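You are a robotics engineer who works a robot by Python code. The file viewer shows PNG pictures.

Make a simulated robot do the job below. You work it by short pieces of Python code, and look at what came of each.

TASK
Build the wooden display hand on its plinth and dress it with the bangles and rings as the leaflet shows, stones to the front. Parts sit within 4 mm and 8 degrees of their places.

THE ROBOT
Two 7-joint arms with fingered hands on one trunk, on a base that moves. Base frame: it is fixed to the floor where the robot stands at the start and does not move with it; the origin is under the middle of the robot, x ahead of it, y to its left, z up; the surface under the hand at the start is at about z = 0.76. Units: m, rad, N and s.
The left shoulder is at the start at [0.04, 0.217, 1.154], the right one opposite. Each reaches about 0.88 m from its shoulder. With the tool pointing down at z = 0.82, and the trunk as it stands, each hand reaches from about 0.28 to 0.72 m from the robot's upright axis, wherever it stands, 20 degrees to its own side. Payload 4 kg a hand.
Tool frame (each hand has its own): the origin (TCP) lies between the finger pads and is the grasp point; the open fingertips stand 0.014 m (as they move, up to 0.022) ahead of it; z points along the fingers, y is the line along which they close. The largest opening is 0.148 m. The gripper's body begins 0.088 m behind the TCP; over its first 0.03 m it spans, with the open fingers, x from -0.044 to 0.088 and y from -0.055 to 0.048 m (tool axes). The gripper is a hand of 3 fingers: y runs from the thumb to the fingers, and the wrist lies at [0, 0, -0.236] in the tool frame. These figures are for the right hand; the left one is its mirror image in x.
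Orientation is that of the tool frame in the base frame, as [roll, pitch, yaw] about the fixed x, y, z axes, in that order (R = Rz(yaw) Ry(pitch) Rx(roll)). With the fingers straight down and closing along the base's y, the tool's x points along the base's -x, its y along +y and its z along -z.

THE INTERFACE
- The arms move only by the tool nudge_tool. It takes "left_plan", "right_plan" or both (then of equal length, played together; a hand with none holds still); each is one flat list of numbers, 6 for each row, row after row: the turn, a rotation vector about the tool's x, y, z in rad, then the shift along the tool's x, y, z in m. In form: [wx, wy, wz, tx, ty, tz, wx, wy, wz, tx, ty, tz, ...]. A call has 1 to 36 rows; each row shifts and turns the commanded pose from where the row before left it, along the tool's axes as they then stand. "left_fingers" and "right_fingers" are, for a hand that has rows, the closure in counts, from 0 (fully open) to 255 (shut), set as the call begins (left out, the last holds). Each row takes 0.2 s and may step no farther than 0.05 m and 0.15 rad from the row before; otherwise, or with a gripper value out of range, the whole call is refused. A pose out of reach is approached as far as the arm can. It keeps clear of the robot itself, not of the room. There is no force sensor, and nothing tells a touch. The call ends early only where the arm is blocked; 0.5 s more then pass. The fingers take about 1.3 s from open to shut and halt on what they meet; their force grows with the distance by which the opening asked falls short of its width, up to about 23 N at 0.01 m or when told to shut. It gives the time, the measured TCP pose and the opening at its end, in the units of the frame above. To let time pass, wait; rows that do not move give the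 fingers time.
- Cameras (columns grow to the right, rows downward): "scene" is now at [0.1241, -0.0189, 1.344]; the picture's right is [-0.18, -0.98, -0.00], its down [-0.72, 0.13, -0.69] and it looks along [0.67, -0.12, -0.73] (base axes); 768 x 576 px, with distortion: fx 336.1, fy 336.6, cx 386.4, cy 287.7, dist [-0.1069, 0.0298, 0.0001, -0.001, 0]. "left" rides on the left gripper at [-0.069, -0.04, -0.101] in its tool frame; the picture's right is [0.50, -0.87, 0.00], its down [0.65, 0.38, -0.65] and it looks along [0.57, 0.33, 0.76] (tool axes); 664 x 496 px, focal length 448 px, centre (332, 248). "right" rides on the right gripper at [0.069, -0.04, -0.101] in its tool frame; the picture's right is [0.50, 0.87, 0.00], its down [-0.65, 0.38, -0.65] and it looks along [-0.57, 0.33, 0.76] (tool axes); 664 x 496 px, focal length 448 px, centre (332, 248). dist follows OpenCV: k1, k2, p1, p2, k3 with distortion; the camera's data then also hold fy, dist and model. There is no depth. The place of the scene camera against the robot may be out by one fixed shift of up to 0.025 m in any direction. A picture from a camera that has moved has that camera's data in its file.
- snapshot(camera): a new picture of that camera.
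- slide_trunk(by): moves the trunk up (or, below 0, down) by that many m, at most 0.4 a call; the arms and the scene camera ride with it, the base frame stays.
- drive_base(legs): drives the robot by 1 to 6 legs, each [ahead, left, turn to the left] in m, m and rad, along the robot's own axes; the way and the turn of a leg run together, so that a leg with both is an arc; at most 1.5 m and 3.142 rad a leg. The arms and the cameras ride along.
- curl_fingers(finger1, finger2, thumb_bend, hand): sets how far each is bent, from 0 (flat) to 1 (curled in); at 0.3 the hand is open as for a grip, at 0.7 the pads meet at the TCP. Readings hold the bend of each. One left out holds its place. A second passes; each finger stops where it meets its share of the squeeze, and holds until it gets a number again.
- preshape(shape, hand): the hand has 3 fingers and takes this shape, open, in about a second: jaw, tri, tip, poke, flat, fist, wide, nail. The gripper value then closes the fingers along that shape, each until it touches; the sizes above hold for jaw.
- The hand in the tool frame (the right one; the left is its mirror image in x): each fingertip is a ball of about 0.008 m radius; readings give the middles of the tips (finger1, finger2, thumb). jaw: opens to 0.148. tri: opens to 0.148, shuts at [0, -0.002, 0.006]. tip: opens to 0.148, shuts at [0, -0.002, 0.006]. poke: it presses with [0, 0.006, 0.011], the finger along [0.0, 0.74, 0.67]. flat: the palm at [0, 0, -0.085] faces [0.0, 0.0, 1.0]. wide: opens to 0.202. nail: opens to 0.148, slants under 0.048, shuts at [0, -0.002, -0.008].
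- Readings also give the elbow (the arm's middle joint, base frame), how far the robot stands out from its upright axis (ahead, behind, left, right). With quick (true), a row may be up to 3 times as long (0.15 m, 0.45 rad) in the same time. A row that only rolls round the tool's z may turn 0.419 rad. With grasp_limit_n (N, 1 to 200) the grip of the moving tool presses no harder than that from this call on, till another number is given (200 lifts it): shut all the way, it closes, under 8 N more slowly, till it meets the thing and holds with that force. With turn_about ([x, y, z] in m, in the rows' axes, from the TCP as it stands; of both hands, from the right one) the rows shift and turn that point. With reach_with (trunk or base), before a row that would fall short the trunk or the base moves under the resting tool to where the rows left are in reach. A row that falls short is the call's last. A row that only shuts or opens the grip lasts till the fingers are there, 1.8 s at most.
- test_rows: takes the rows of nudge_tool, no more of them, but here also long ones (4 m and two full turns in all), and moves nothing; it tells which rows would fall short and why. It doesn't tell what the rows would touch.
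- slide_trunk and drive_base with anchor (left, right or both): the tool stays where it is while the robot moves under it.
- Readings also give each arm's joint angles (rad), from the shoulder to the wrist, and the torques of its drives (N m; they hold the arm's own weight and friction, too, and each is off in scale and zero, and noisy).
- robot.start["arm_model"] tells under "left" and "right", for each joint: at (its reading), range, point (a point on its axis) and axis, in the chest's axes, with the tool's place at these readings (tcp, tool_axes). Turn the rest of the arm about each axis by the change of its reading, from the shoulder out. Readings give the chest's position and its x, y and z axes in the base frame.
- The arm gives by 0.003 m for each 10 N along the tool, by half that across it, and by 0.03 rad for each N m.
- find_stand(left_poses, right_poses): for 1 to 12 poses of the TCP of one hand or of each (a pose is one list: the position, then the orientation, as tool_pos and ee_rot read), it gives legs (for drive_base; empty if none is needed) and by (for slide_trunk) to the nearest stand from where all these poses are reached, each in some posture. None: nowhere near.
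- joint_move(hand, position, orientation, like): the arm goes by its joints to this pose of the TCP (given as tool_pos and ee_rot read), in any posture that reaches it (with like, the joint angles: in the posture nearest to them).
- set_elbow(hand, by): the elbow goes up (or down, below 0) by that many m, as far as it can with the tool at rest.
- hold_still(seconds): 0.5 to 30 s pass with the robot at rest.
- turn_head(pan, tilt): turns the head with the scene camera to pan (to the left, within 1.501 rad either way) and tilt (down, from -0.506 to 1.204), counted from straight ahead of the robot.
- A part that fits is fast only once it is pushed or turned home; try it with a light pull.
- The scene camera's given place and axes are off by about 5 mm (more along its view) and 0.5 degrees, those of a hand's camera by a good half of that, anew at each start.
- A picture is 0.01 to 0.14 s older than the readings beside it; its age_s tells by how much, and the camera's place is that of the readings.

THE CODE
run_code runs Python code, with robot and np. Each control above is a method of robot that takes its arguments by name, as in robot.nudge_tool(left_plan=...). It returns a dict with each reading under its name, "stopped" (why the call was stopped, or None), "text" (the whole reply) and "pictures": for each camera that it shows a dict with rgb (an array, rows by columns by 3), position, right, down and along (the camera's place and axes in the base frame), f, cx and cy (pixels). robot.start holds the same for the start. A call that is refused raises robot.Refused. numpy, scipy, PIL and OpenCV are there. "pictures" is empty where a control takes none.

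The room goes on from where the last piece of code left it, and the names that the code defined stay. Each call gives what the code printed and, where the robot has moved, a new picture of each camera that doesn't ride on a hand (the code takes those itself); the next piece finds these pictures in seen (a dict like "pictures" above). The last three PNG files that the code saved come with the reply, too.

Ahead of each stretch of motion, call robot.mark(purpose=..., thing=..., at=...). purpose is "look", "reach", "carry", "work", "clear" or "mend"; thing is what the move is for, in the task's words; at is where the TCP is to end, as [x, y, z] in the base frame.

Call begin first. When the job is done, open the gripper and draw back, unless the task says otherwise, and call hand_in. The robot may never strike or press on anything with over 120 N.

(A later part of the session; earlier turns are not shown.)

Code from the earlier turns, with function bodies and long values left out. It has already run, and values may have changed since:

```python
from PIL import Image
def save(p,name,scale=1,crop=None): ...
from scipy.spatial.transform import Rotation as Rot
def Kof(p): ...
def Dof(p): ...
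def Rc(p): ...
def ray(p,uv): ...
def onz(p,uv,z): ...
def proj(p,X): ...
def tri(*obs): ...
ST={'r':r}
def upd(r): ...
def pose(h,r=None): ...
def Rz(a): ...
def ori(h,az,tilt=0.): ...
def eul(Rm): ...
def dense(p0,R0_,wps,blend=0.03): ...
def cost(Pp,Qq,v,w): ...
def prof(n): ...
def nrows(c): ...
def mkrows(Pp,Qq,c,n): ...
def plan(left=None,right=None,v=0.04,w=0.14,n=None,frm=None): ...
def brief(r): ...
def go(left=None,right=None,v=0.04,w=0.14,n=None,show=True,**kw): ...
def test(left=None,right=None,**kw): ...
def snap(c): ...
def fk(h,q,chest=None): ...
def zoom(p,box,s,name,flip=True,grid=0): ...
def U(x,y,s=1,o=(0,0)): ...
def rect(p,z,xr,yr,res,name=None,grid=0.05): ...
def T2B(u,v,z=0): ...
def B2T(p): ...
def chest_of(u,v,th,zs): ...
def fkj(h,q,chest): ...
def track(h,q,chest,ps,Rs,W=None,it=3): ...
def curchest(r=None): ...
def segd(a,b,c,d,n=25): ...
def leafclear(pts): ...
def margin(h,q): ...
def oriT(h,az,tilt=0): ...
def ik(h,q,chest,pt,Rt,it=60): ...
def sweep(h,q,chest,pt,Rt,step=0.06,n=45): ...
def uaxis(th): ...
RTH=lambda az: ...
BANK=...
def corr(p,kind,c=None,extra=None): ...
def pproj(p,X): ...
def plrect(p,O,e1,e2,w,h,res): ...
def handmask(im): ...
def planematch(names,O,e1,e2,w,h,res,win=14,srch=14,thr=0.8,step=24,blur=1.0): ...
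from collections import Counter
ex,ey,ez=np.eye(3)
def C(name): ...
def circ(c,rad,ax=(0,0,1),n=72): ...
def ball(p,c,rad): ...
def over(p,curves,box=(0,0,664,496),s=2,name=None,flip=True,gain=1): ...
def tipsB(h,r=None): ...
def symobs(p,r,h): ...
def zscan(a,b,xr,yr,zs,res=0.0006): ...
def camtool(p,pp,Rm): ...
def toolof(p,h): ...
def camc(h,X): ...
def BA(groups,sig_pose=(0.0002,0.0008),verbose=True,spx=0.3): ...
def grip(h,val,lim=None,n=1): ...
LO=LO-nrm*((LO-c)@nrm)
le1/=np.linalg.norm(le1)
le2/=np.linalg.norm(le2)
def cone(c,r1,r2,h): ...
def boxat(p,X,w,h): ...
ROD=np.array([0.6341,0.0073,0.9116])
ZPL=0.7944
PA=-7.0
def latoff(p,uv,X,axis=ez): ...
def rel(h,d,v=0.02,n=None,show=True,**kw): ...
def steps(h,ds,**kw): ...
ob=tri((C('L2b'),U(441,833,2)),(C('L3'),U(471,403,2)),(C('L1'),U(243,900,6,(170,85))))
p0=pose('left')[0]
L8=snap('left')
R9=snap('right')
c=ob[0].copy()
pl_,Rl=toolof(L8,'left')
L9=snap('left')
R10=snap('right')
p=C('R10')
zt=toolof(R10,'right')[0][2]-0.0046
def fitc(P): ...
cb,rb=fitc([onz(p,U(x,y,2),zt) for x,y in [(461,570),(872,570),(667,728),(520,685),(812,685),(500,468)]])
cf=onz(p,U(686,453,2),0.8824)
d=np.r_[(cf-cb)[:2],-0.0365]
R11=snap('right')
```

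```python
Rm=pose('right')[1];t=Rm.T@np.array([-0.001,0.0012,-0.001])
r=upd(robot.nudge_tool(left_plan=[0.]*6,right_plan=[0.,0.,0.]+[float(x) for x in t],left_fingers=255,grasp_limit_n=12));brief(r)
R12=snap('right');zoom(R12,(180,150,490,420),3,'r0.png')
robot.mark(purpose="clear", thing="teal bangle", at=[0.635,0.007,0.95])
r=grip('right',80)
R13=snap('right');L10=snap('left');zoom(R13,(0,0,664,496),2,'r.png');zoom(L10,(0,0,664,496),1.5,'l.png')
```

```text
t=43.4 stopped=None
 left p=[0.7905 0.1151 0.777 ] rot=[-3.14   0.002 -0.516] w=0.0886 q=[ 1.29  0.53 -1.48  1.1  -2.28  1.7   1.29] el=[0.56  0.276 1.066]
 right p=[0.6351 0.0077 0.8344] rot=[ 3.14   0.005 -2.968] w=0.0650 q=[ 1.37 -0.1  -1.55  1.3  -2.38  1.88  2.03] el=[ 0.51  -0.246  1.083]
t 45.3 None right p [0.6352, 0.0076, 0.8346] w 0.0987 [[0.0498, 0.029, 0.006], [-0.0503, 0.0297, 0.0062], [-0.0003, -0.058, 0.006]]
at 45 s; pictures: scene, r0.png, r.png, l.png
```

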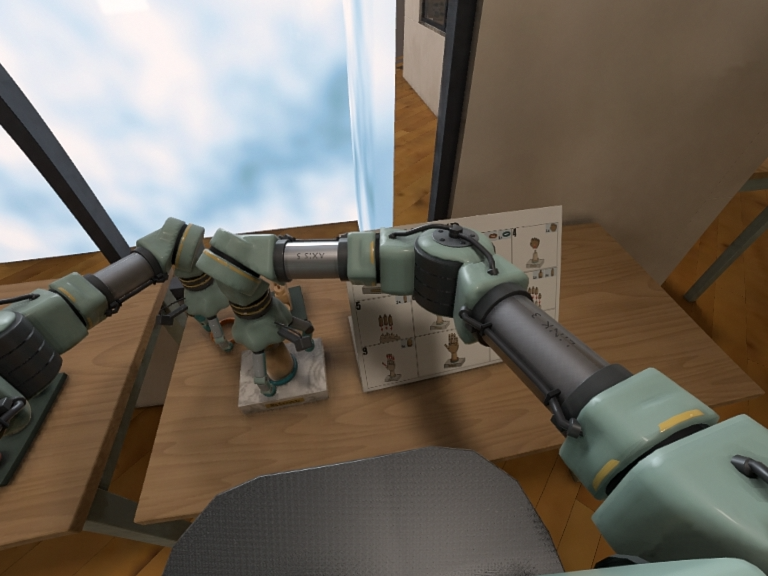

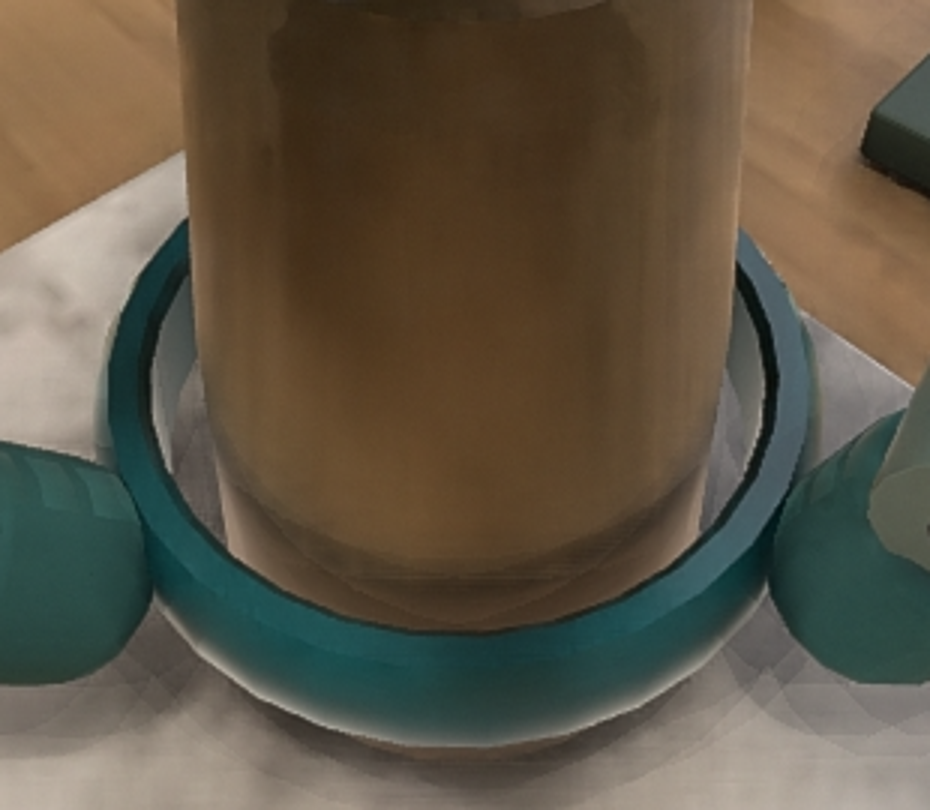

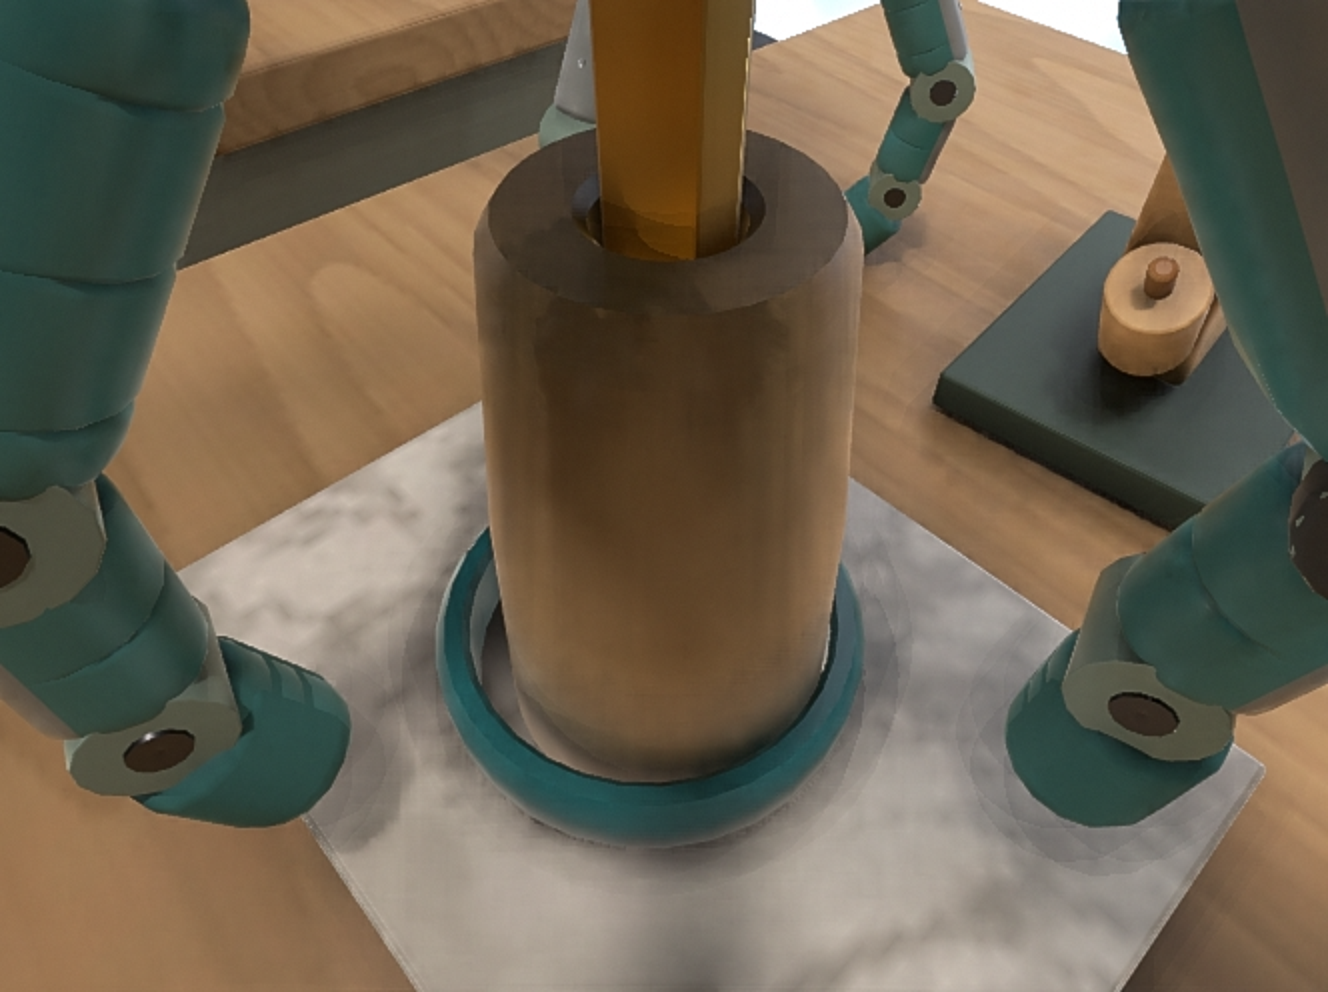

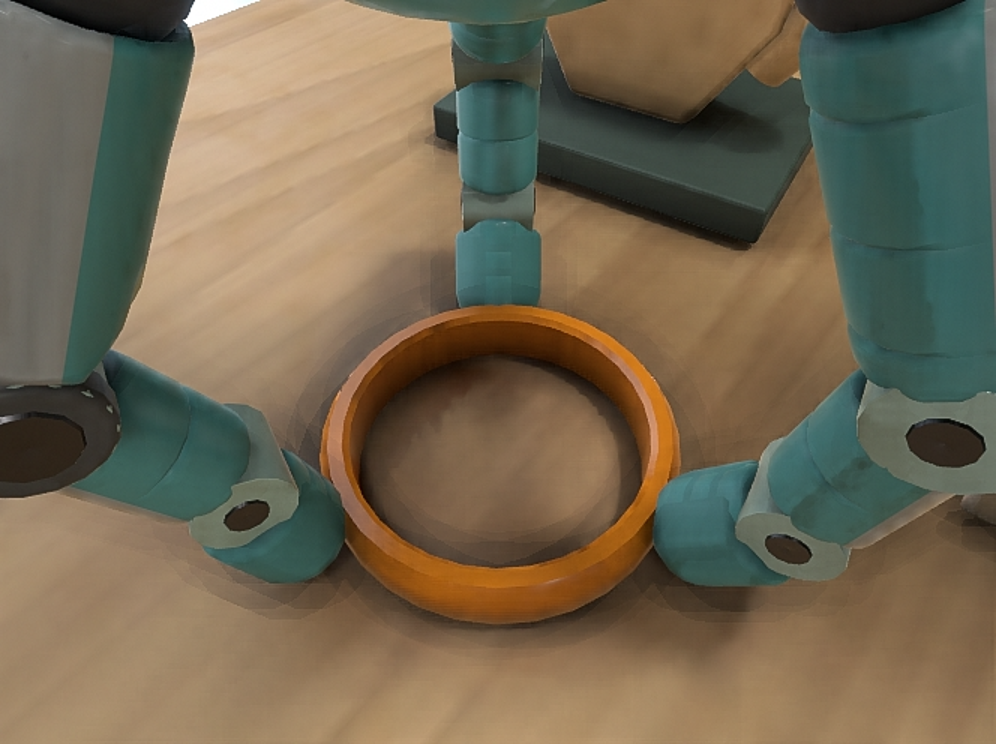

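```python
BANK['R13']=('right',R13);p=C('R13');print(toolof(R13,'right')[0])
cf=onz(p,U(669,210,2),0.8824);print(cf)
cb,rb=fitc([onz(p,U(x,y,2),0.8064) for x,y in [(469,640),(832,650),(650,783),(520,740),(780,741),(480,580)]]);print(cb,rb,cb-cf)
over(p,[circ(cb,rb),circ(cf,0.018),circ(np.r_[cf[:2],ZPL],0.026),circ(np.r_[cb[:2],ZPL+0.006],0.0362),circ(np.r_[cb[:2],ZPL],rb)],(190,40,470,440),4,'r.png',gain=1.3)
```

```text
[0.6355 0.0069 0.8334]
[0.6371 0.0102 0.8824]
[0.6356 0.0124 0.8064] 0.03077142810857804 [-0.0015  0.0022 -0.076 ]
at 45 s; pictures: r.png
```

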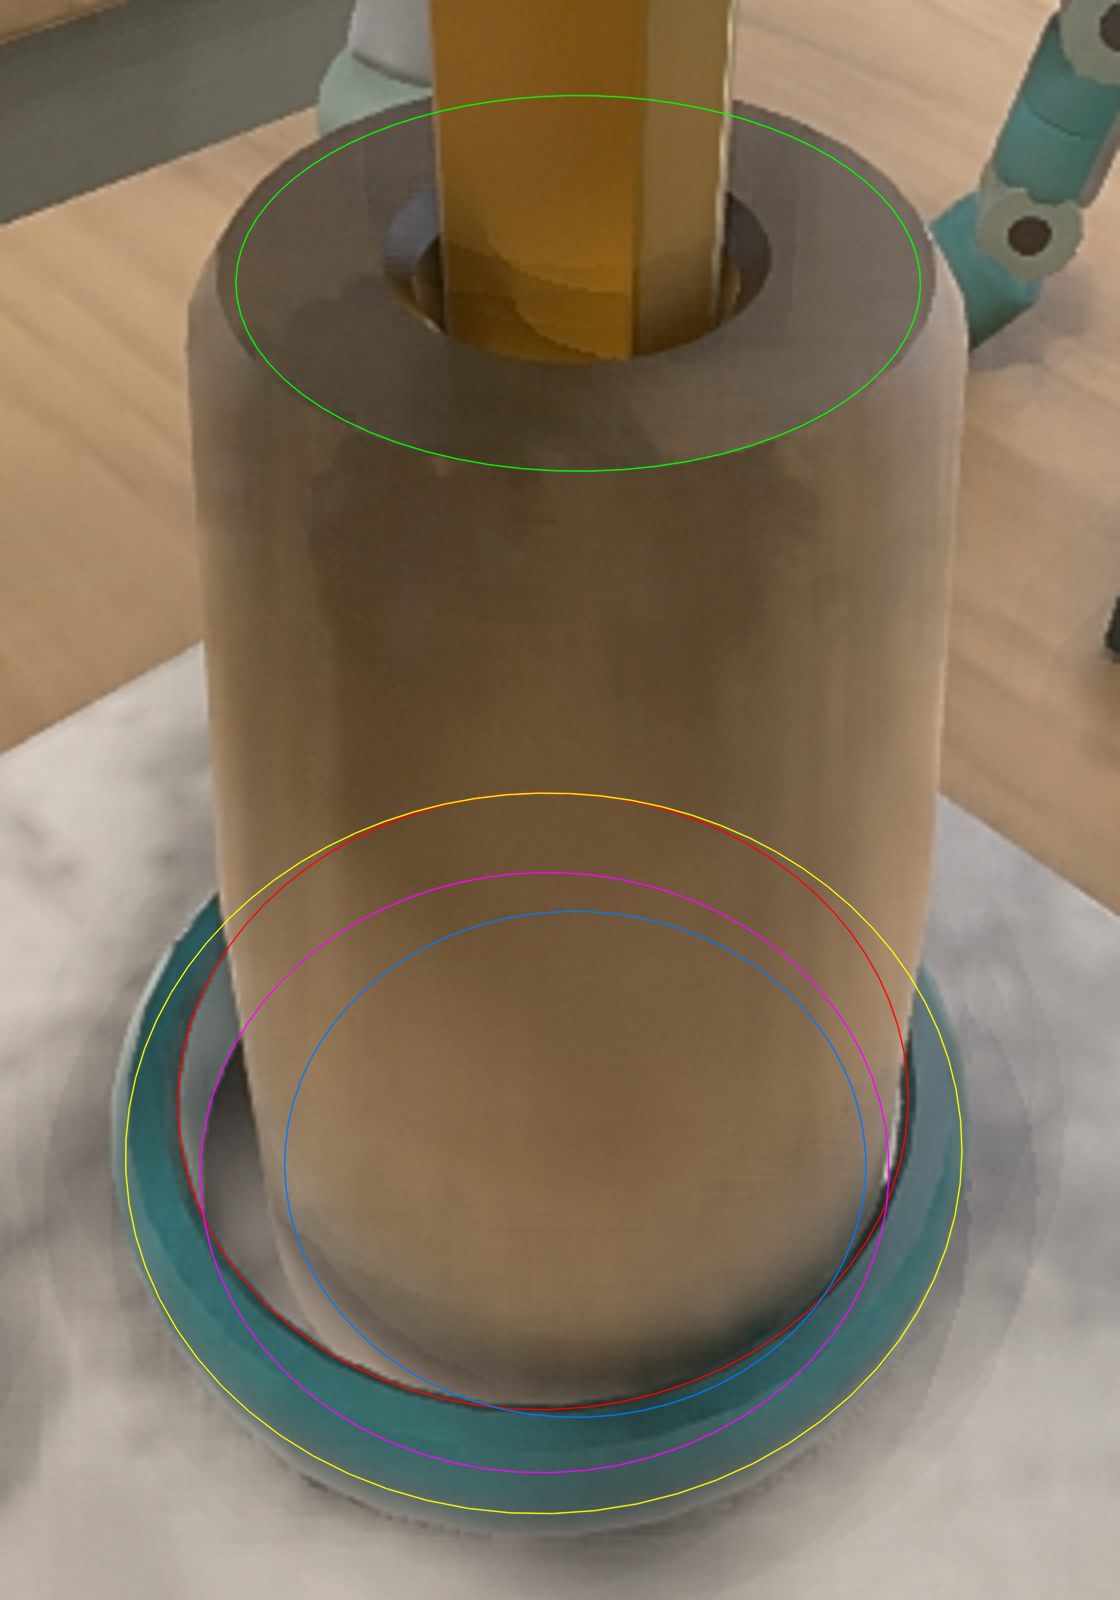

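```python
_hm=handmask
def marblemask(im):
    f=im.astype(float);s=(f.max(-1)-f.min(-1))/(f.max(-1)+1)
    return ((s>0.25)|(f.sum(-1)<120)|(f[...,1]>f[...,0]+3)).astype(np.uint8)
handmask=marblemask
e1=Rz(PA)@ex;e2=Rz(PA)@ey;PO=np.r_[ROD[:2],ZPL]-0.07*e1-0.09*e2
names=['L7','R10','R13','L6','L5','L3','L2b','L1','R4','R5b','R0']
TRP,ims=planematch(names,PO,e1,e2,0.14,0.18,0.0003,win=16,srch=14,thr=0.72,step=16,blur=2.0)
handmask=_hm
TRP=[(X,o) for X,o in TRP if abs((X-ROD)@e1)<0.054 and abs((X-ROD)@e2)<0.074]
print(len(TRP),Counter(n for X,o in TRP for n in o))
TRL,_=planematch(['R4','R5b','R2','R3','L5','L6','R1','R0','L2b','L1','S3'],LO-0.02*le1,le1,le2,0.44,0.33,0.0005,srch=10,win=14,thr=0.75,blur=1.5,step=18)
XX=BA([('plane',TRL),('z',TRP)],sig_pose=(0.0007,0.0015))
Image.fromarray(np.vstack([np.hstack([ims[n] for n in names[:4]]),np.hstack([ims[n] for n in names[5:9]])])).save('a.png')
```

```text
268 Counter({'R0': 206, 'L2b': 201, 'L1': 196, 'R5b': 159, 'R4': 158, 'L3': 66, 'R13': 57, 'R10': 49, 'L6': 46, 'L5': 46, 'L7': 38})
right [ 1.46 -3.26  0.04 -1.25  4.36  0.19] +- [0.3 0.9 0.8 0.9 1.1 1. ]
left [-1.07  1.27 -3.16  2.1   2.65  0.99] +- [0.4 0.9 0.9 1.  1.2 1.2]
scene [  3.7   -5.36 -12.21  -4.05  -2.56   0.25] +- [3.1 3.3 3.1 3.2 3.1 2.9]
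L1 287 med 0.07 [-0.2 -0.6  0.5  1.5 -0.3  2.1]
L2b 263 med 0.08 [-0.4  0.1 -0.4 -1.9 -0.  -1.1]
L3 66 med 0.10 [-0.2 -0.5 -0.5  0.9 -0.4  0.9]
L5 81 med 0.08 [ 0.4  0.3  0.4  0.3 -0.8 -0. ]
L6 74 med 0.10 [-0.4  0.2 -0.   0.6  1.1 -1.4]
L7 38 med 0.21 [ 0.7  0.7 -0.3 -1.   0.8 -0.3]
R0 328 med 0.05 [-0.7  0.2  0.4  0.8 -0.6 -0.5]
R1 143 med 0.05 [ 0.2 -0.3 -0.5  0.2  0.9 -1.1]
R10 49 med 0.19 [-0.4  0.2  0.3  0.2 -0.3  0.7]
R13 57 med 0.14 [-0.2 -0.   0.4 -0.5  0.2  0. ]
R2 15 med 0.06 [-0.1  0.1 -0.7 -0.9 -0.   2.5]
R3 4 med 0.08 [ 0.2 -0.2 -0.1  0.2  0.2 -0.4]
R4 186 med 0.06 [-0.  -0.7  0.6  1.  -0.1 -0.2]
R5b 188 med 0.06 [ 0.3  0.3 -0.3 -1.2 -0.1 -1.2]
S3 197 med 0.10 [ 0.2 -0.3 -0.8 -0.7 -0.5  0. ]
z 1 0.7952 +- 0.0011
at 45 s; pictures: a.png
```

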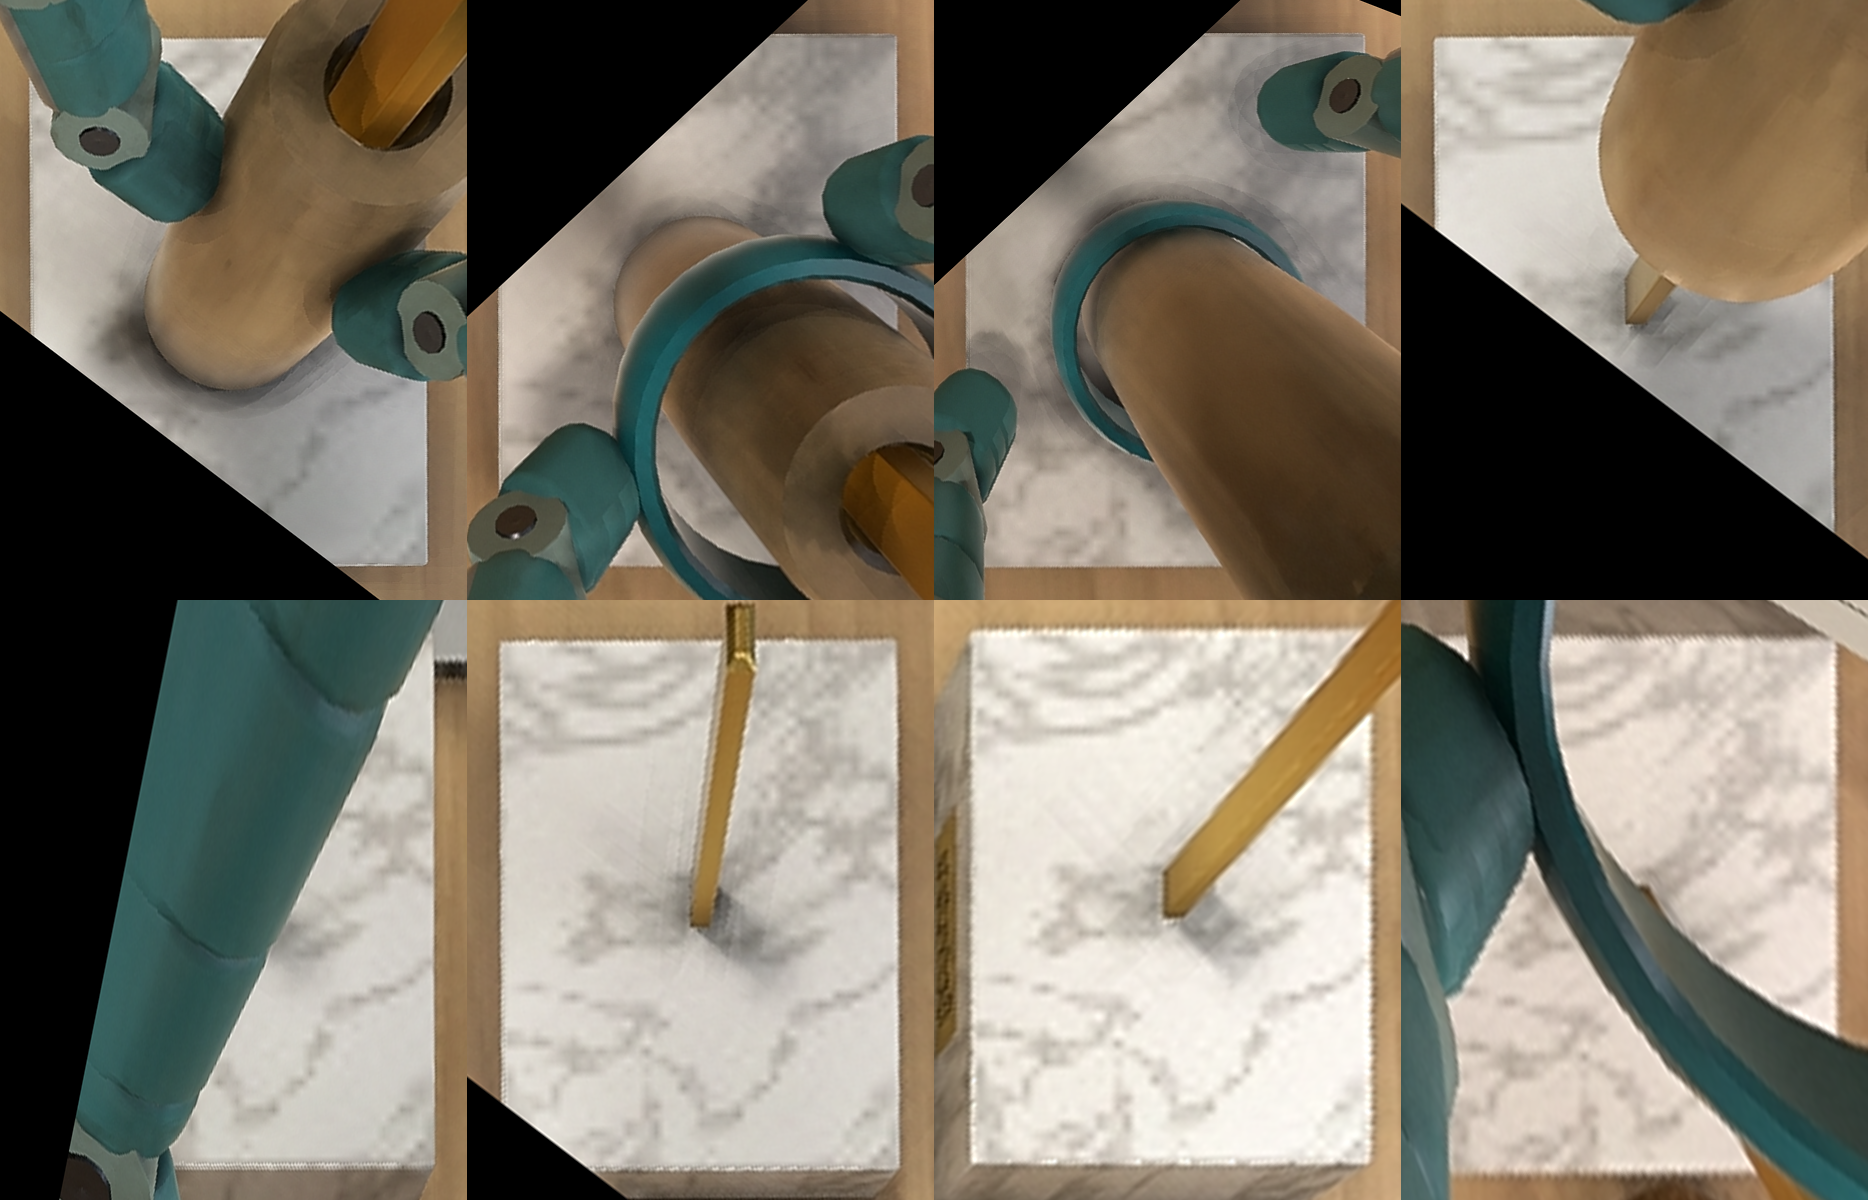

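```python
o=(170,85)
rod=tri((C('L1'),U(1215,374,6,o)),(C('L2b'),U(926,634,2)),(C('R4'),U(443,313,2)),(C('L7'),U(687,311,2)),(C('R10'),U(692,281,2)));print('rod',rod)
print('fa top',tri((C('L7'),U(679,480,2)),(C('R10'),U(686,453,2)),(C('R13'),U(669,210,2))))
p=C('R13');ZPL=0.7952
for h in (0.011,0.012,0.013):
    cb,rb=fitc([onz(p,U(x,y,4,(190,40)),ZPL+h) for x,y in [(178,1100),(908,1090),(545,1408),(300,1330),(800,1320),(215,960)]]);print(h,cb,rb,cb-rod[0])
cb2,rb2=fitc([onz(p,U(x,y,4,(190,40)),ZPL+0.006) for x,y in [(111,1140),(968,1140),(545,1532),(230,1418),(850,1418)]]);print(cb2,rb2,cb2-rod[0])
```

```text
rod (array([0.6341, 0.0072, 0.9122]), [0.0007, 0.0008, 0.0002, 0.0001, 0.0002])
fa top (array([0.6345, 0.0079, 0.8844]), [0.0002, 0.0, 0.0002])
0.011 [0.6363 0.0128 0.8062] 0.030949137830699035 [ 0.0022  0.0055 -0.106 ]
0.012 [0.6358 0.0123 0.8072] 0.03070663456525723 [ 0.0017  0.0051 -0.105 ]
0.013 [0.6353 0.0119 0.8082] 0.030464131299820618 [ 0.0012  0.0046 -0.104 ]
[0.635  0.012  0.8012] 0.03677150057543967 [ 0.0009  0.0048 -0.111 ]
at 45 s; pictures: none, as the robot has not moved
```

```python
ROD=np.array([0.6341,0.0072,0.9122])
def dirv(a): return np.array([np.cos(np.radians(a)),np.sin(np.radians(a)),0])
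def sim(h,wps,q=None,chest=None,start=None):
    chest=chest or curchest();q=np.array(ST['r'][h+'_joint angles']) if q is None else q
    p0,Rm,_,_=fkj(h,q,chest);Pp,Qq=dense(p0,Rm,wps);qs=track(h,q,chest,Pp,Qq.as_matrix())
    P=[fkj(h,x,chest)[2] for x in qs[::3]]
    print(h,'end q',np.round(qs[-1],2),'min margin',np.round(np.min([margin(h,x) for x in qs],0),2),'elbow',np.round(P[-1][3],3),'leaf %.3f'%min(leafclear(x) for x in P))
    return qs
Rp=ori('right',78,-19);tip2=np.array([-0.071,0.041,0.006])
def tcp_for(rad,z=0.8055): return np.r_[ROD[:2],z]+rad*dirv(78)-Rp@tip2
rw=[(tcp_for(0.056),Rp)];lw=[([0.790,0.118,0.84],ori('left',-60),0.04),([0.76,0.18,0.93],ori('left',-110,8))]
sim('right',rw);sim('left',lw);test(lw,rw)
print(tcp_for(0.056),Rp.T@(ROD-tcp_for(0.056)),Rp.T@(ROD-tcp_for(0.044)))
```

```text
right end q [ 1.52 -0.3  -1.85  1.02 -2.22  2.02  1.22] min margin [1.45 0.1  0.72 0.99 0.48 0.85 0.98] elbow [ 0.508 -0.171  1.127] leaf 0.144
left end q [ 1.59  0.79 -1.56  1.32 -2.03  1.87  0.28] min margin [1.38 0.93 1.   1.07 0.58 0.99 1.71] elbow [0.54  0.366 1.156] leaf 0.274
9 every row is in reach
left fingertips at the last pose, as now bent (base frame): [[0.732, 0.21, 0.92], [0.745, 0.142, 0.929], [0.799, 0.185, 0.92]]
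right fingertips at the last pose, as now bent (base frame): [[0.575, -0.03, 0.841], [0.641, 0.04, 0.812], [0.673, -0.051, 0.841]]
[ 0.6299 -0.0119  0.8379] [ 0.0049 -0.003  -0.0767] [-0.005   0.0027 -0.0806]
at 45 s; pictures: scene
```

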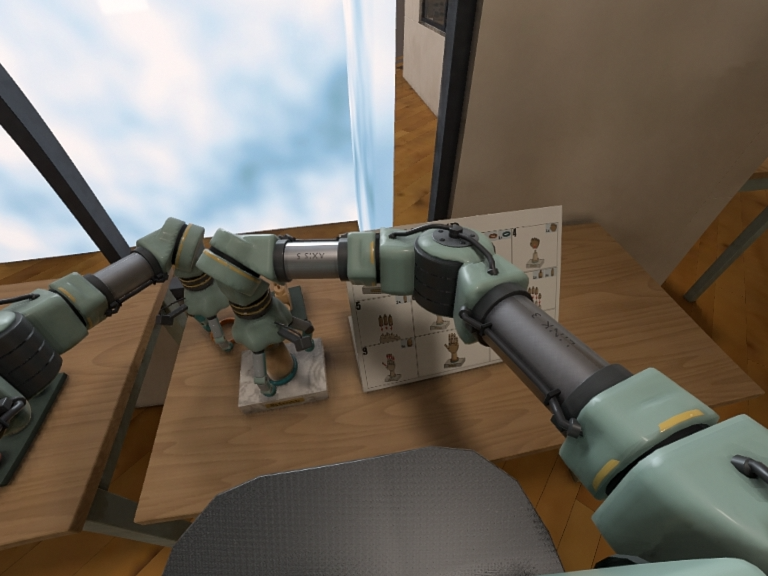

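```python
def avgpose(a,b,t=0.5): return a[0]*(1-t)+b[0]*t, a[1]@Rot.from_rotvec(Rot.from_matrix(a[1].T@b[1]).as_rotvec()*t).as_matrix()
CMD={'right':avgpose(pose('right'),toolof(R13,'right')),'left':avgpose(pose('left'),toolof(L10,'left'))}
HIST=[]
def mv(left=None,right=None,v=0.04,w=0.14,n=None,show=True,**kw):
    pl,n=plan(left,right,v,w,n,frm=CMD);assert n<=36,n
    r=upd(robot.nudge_tool(**pl,**kw))
    for h,wp in (('left',left),('right',right)):
        if wp:
            Rm=CMD[h][1]
            for x in wp:
                if len(x)>1 and x[1] is not None: Rm=x[1]
            CMD[h]=(np.array(wp[-1][0],float),Rm);p,Rr=pose(h)
            e=(p-CMD[h][0],Rot.from_matrix(Rr@Rm.T).as_rotvec());HIST.append((h,n,e))
            if show: print('t=%.1f n=%d %s p=%s err mm %s mrad %s w=%.4f q=%s el=%s'%(r['time_s'],n,h,p,np.round(e[0]*1000,1),np.round(e[1]*1000,0),r[h+'_width'],np.round(r[h+'_joint angles'],2),np.round(r[h+'_elbow'],3)))
    if r['stopped']: print('STOPPED',r['stopped']);print(r['text'])
    return r
robot.mark(purpose="mend", thing="teal bangle", at=[float(x) for x in tcp_for(0.0448)])
r=mv(lw,rw,n=12,right_fingers=0)
R14=snap('right');L11=snap('left');BANK.update(R14=('right',R14),L11=('left',L11));zoom(R14,(0,0,664,496),2,'r.png');zoom(L11,(0,0,664,496),2,'l.png');print(tipsB('right'))
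```

```text
t=48.2 n=12 left p=[0.7599 0.179  0.9315] err mm [-0.1 -1.   1.5] mrad [-3. -4. -2.] w=0.0655 q=[ 1.57  0.81 -1.53  1.35 -2.06  1.89  0.29] el=[0.533 0.372 1.16 ]
t=48.2 n=12 right p=[ 0.6292 -0.0121  0.8382] err mm [-0.7 -0.2  0.3] mrad [5. 4. 2.] w=0.1469 q=[ 1.52 -0.3  -1.85  1.04 -2.21  2.01  1.24] el=[ 0.507 -0.172  1.13 ]
[[ 0.5513 -0.0375  0.8457]
 [ 0.6453  0.0614  0.8057]
 [ 0.6901 -0.0667  0.845 ]]
at 48 s; pictures: scene, r.png, l.png
```

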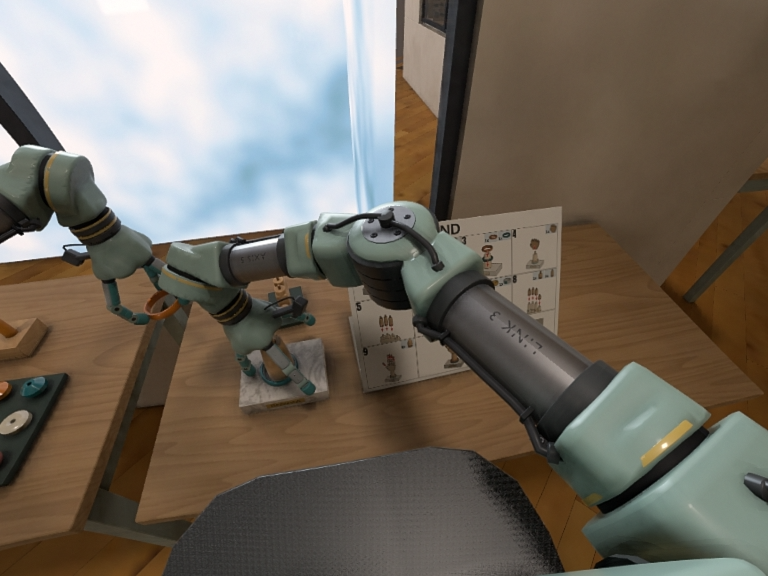

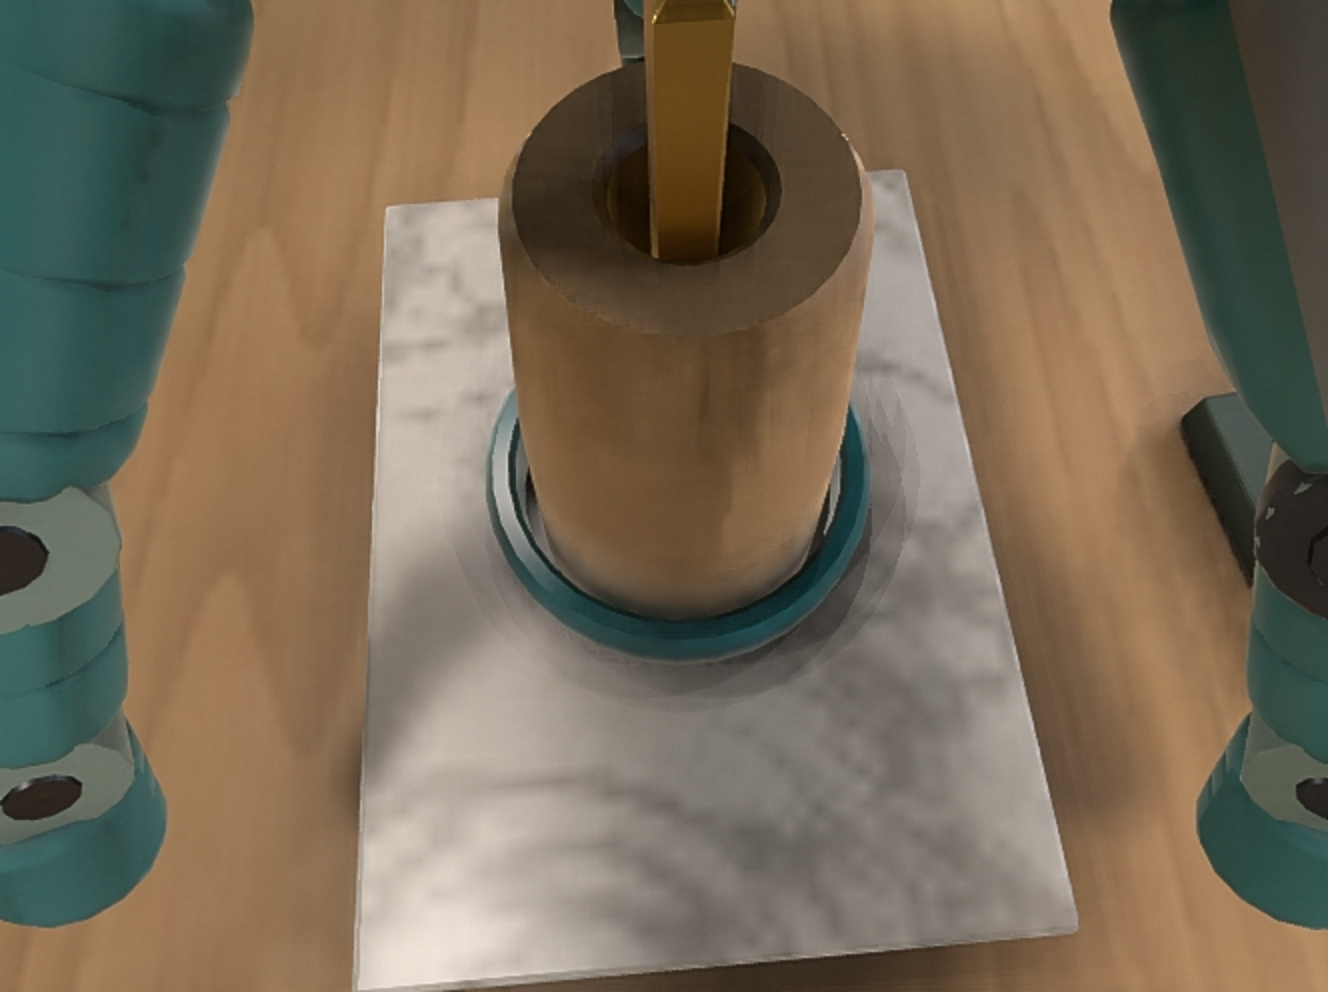

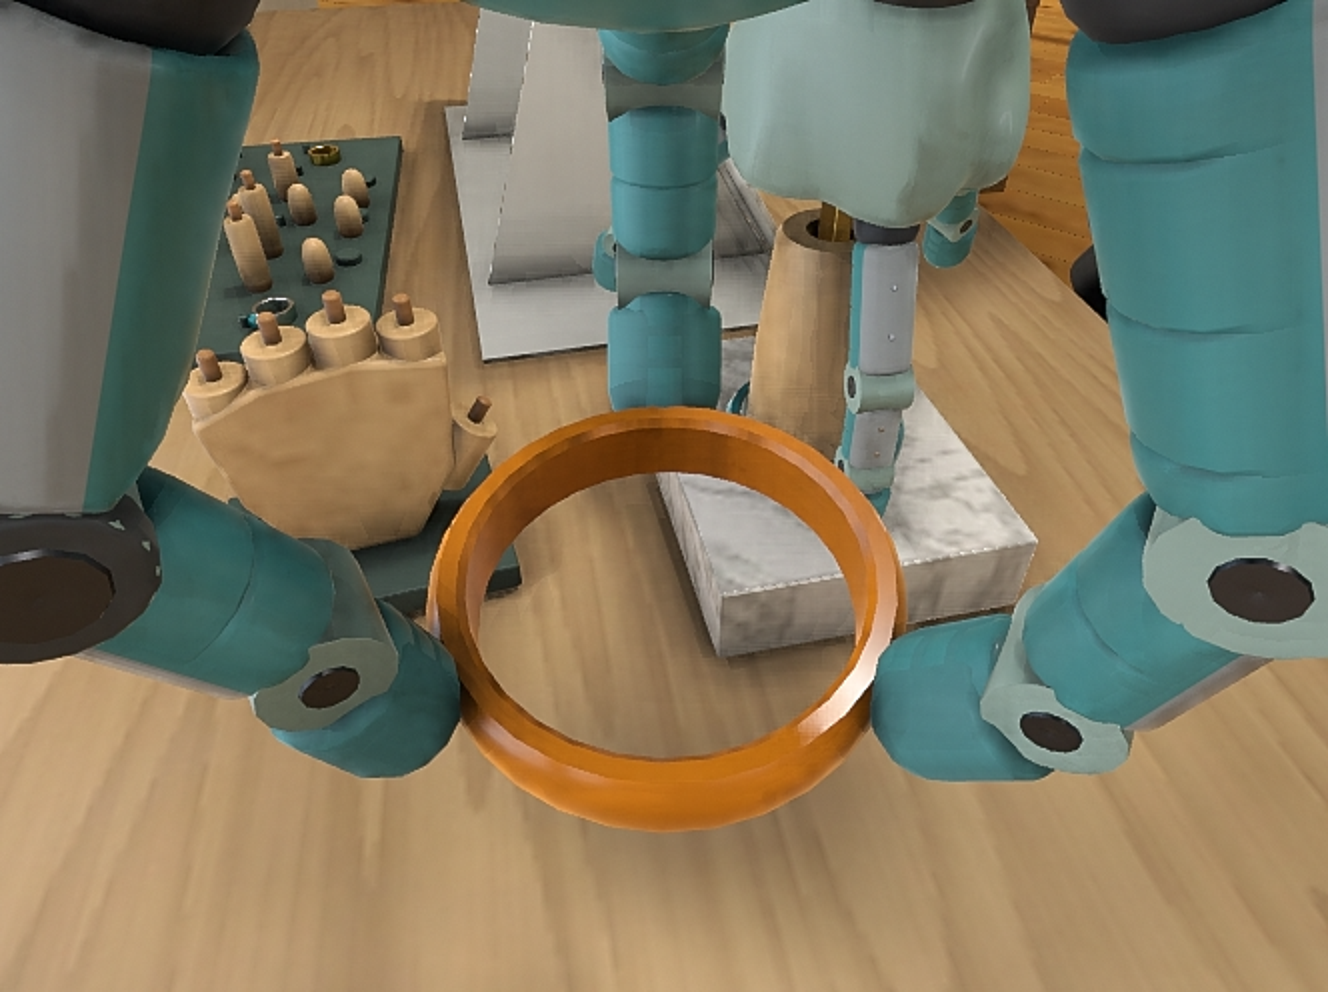

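```python
r=mv(right=[(tcp_for(0.0445),Rp)],n=4)
R15=snap('right');BANK['R15']=('right',R15);zoom(R15,(200,60,480,400),4,'r.png')
```

```text
t=49.4 n=4 right p=[ 0.6279 -0.0225  0.8381] err mm [0.4 0.7 0.2] mrad [6. 3. 2.] w=0.1469 q=[ 1.52 -0.27 -1.85  1.09 -2.21  2.01  1.26] el=[ 0.512 -0.188  1.133]
at 49 s; pictures: scene, r.png
```

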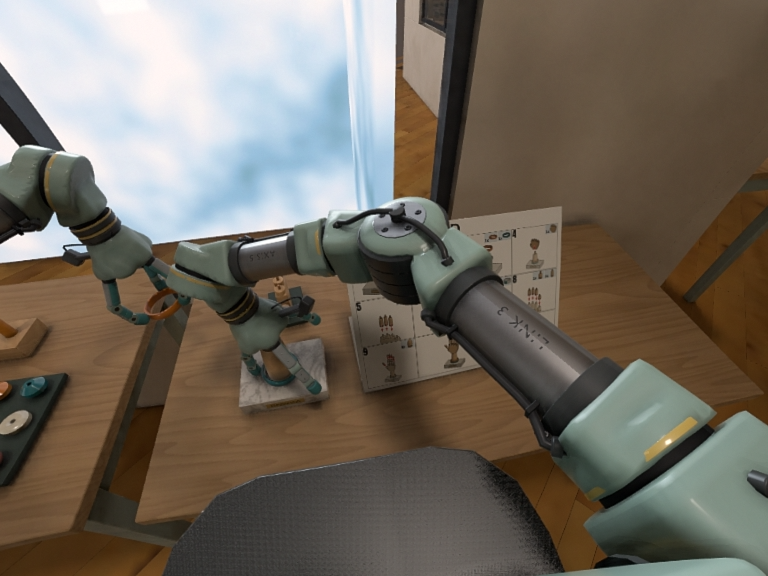

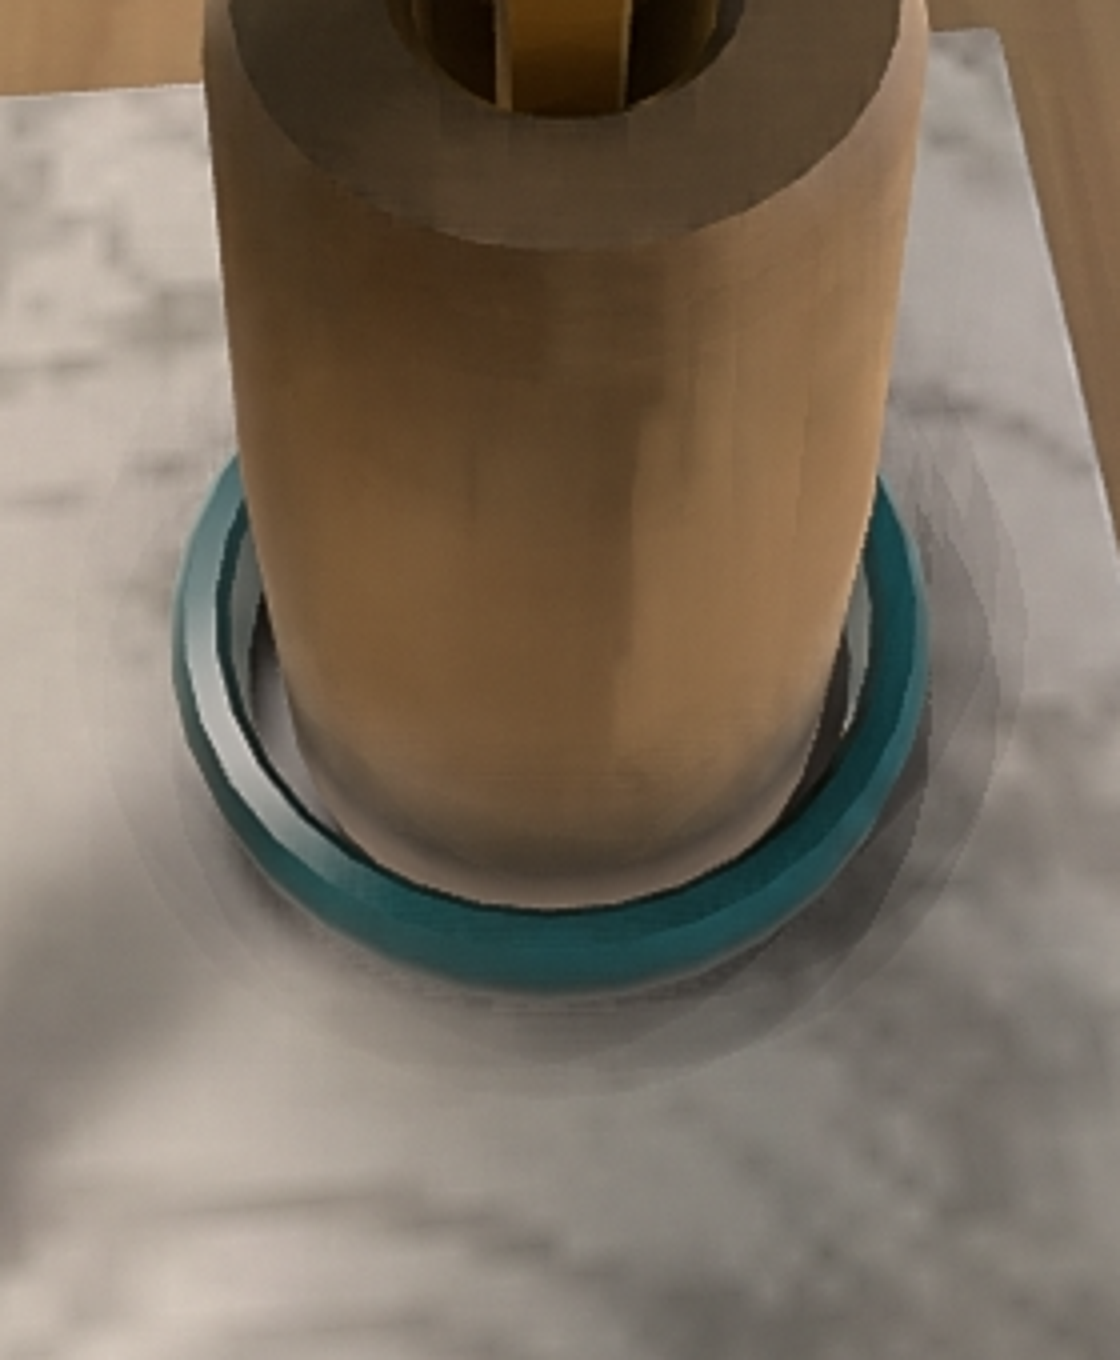

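```python
for n,cor,pts in (('R14',[(386,206),(904,170),(1078,931),(356,991)],[U(x,y,2) for x,y in [(486,478),(872,478),(680,661),(540,605),(818,605)]]),('R15',None,[U(x,y,4,(200,60)) for x,y in [(171,650),(930,650),(552,996),(280,900),(822,893)]])):
    p=C(n);cb,rb=fitc([onz(p,uv,ZPL+0.006) for uv in pts]);print(n,cb,rb)
    if cor: cc=np.array([onz(p,U(x,y,2),ZPL) for x,y in cor]);print(cc,cc.mean(0),cb-cc.mean(0))
c15=onz(C('R15'),U(999,29,4,(200,60)),ZPL);print(c15,'bangle off centre',cb-(cc.mean(0)+c15-cc[1]))
```

```text
R14 [0.6353 0.0118 0.8012] 0.03695837986684993
[[ 0.5846  0.0921  0.7952]
 [ 0.7025  0.0771  0.7952]
 [ 0.6826 -0.0803  0.7952]
 [ 0.5656 -0.0648  0.7952]] [0.6338 0.006  0.7952] [0.0015 0.0058 0.006 ]
R15 [0.634  0.009  0.8012] 0.03686888718229067
[0.7025 0.0769 0.7952] bangle off centre [0.0002 0.0032 0.006 ]
at 49 s; pictures: none, as the robot has not moved
```

```python
r=mv(right=[(tcp_for(0.0423),Rp)],n=2)
R16=snap('right');BANK['R16']=('right',R16);p=C('R16')
cc0=np.r_[ROD[:2],ZPL]
over(p,[circ(cc0+[0,0,0.012],0.0305),circ(cc0+[0,0,0.006],0.0365),circ(cc0,0.026),np.array([cc0+a*0.059*e1+b*0.0795*e2 for a,b in [(1,1),(1,-1),(-1,-1),(-1,1),(1,1)]])],(170,50,560,496),3,'r.png')
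```

```text
t=50.1 n=2 right p=[ 0.6281 -0.0243  0.8374] err mm [ 1.   1.  -0.5] mrad [5. 4. 2.] w=0.1469 q=[ 1.52 -0.26 -1.85  1.1  -2.21  2.01  1.26] el=[ 0.511 -0.188  1.13 ]
at 50 s; pictures: scene, r.png
```

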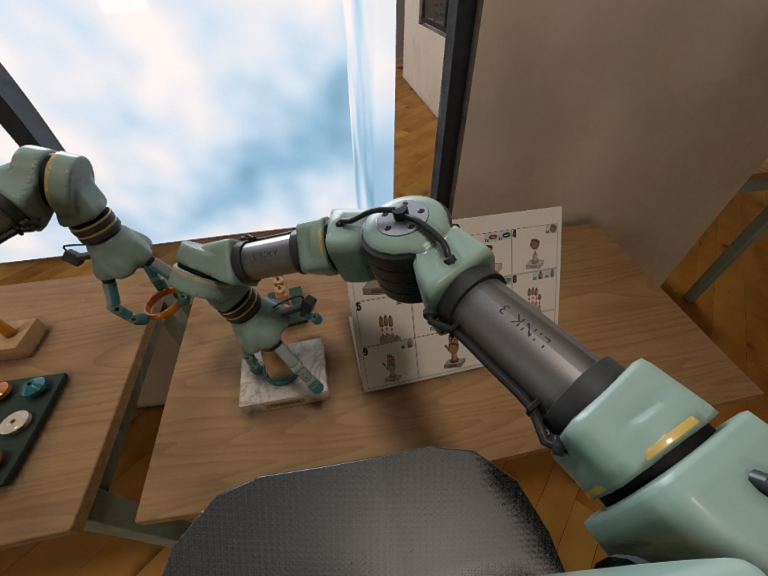

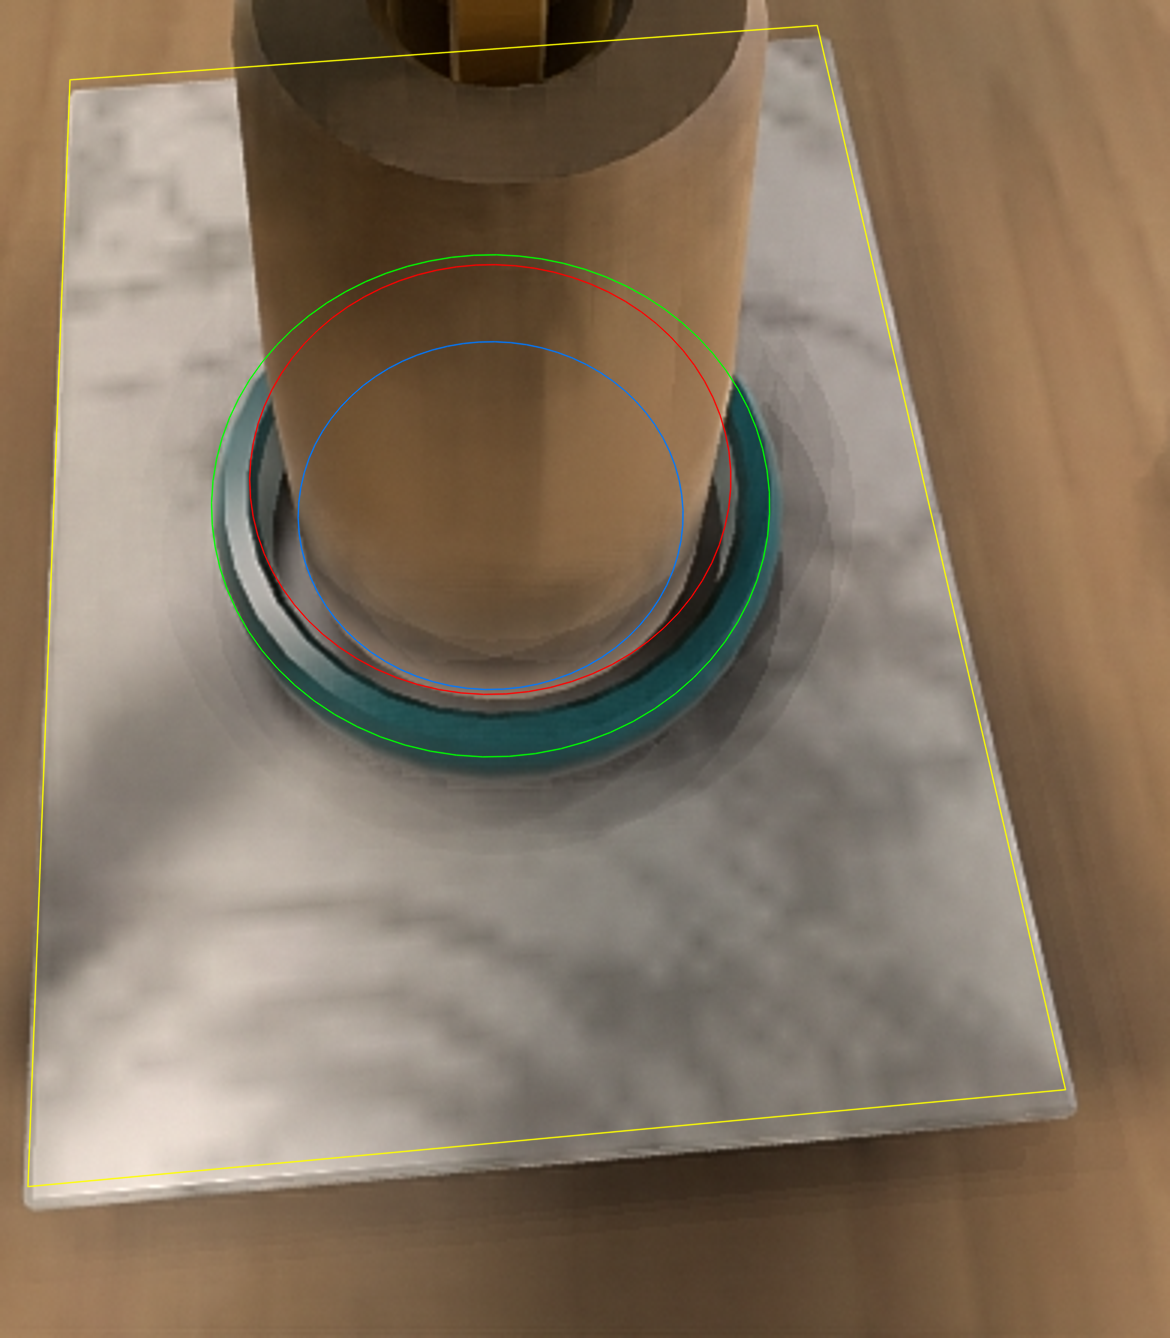

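```python
robot.mark(purpose="clear", thing="teal bangle", at=[0.52,-0.19,0.96])
rw=[(tcp_for(0.052,0.815),Rp,0.006),([0.625,-0.012,0.97],ori('right',62,-3),0.03),([0.52,-0.19,0.96],ori('right',42,20))]
sim('right',rw)
r=mv(right=rw)
robot.mark(purpose="carry", thing="orange bangle", at=[0.634,0.007,0.83])
r=mv(left=[([0.645,0.025,0.965],ori('left',-70),0.03),([0.6341,0.0072,0.955],ori('left',-70),0.01),([0.6341,0.0072,0.85],ori('left',-70))],v=0.03)
L12=snap('left');R17=snap('right');BANK.update(L12=('left',L12),R17=('right',R17));zoom(L12,(0,0,664,496),2,'l.png');zoom(R17,(100,60,400,400),4,'r.png')
```

```text
right end q [ 1.38  0.7  -1.23  2.36 -2.36  1.89  2.2 ] min margin [1.32 0.12 0.72 0.15 0.51 0.82 0.8 ] elbow [ 0.413 -0.499  1.115] leaf 0.168
t=52.6 n=10 right p=[ 0.5217 -0.1912  0.9614] err mm [ 1.7 -1.2  1.4] mrad [ 1.  1. -0.] w=0.1469 q=[ 1.36  0.69 -1.2   2.38 -2.39  1.94  2.19] el=[ 0.407 -0.507  1.107]
t=56.3 n=13 left p=[0.635  0.0068 0.851 ] err mm [ 0.9 -0.4  1. ] mrad [-5. -9.  2.] w=0.0653 q=[ 1.34  0.54 -1.47  1.84 -2.41  1.94  1.7 ] el=[0.569 0.282 1.089]
at 56 s; pictures: scene, l.png, r.png
```

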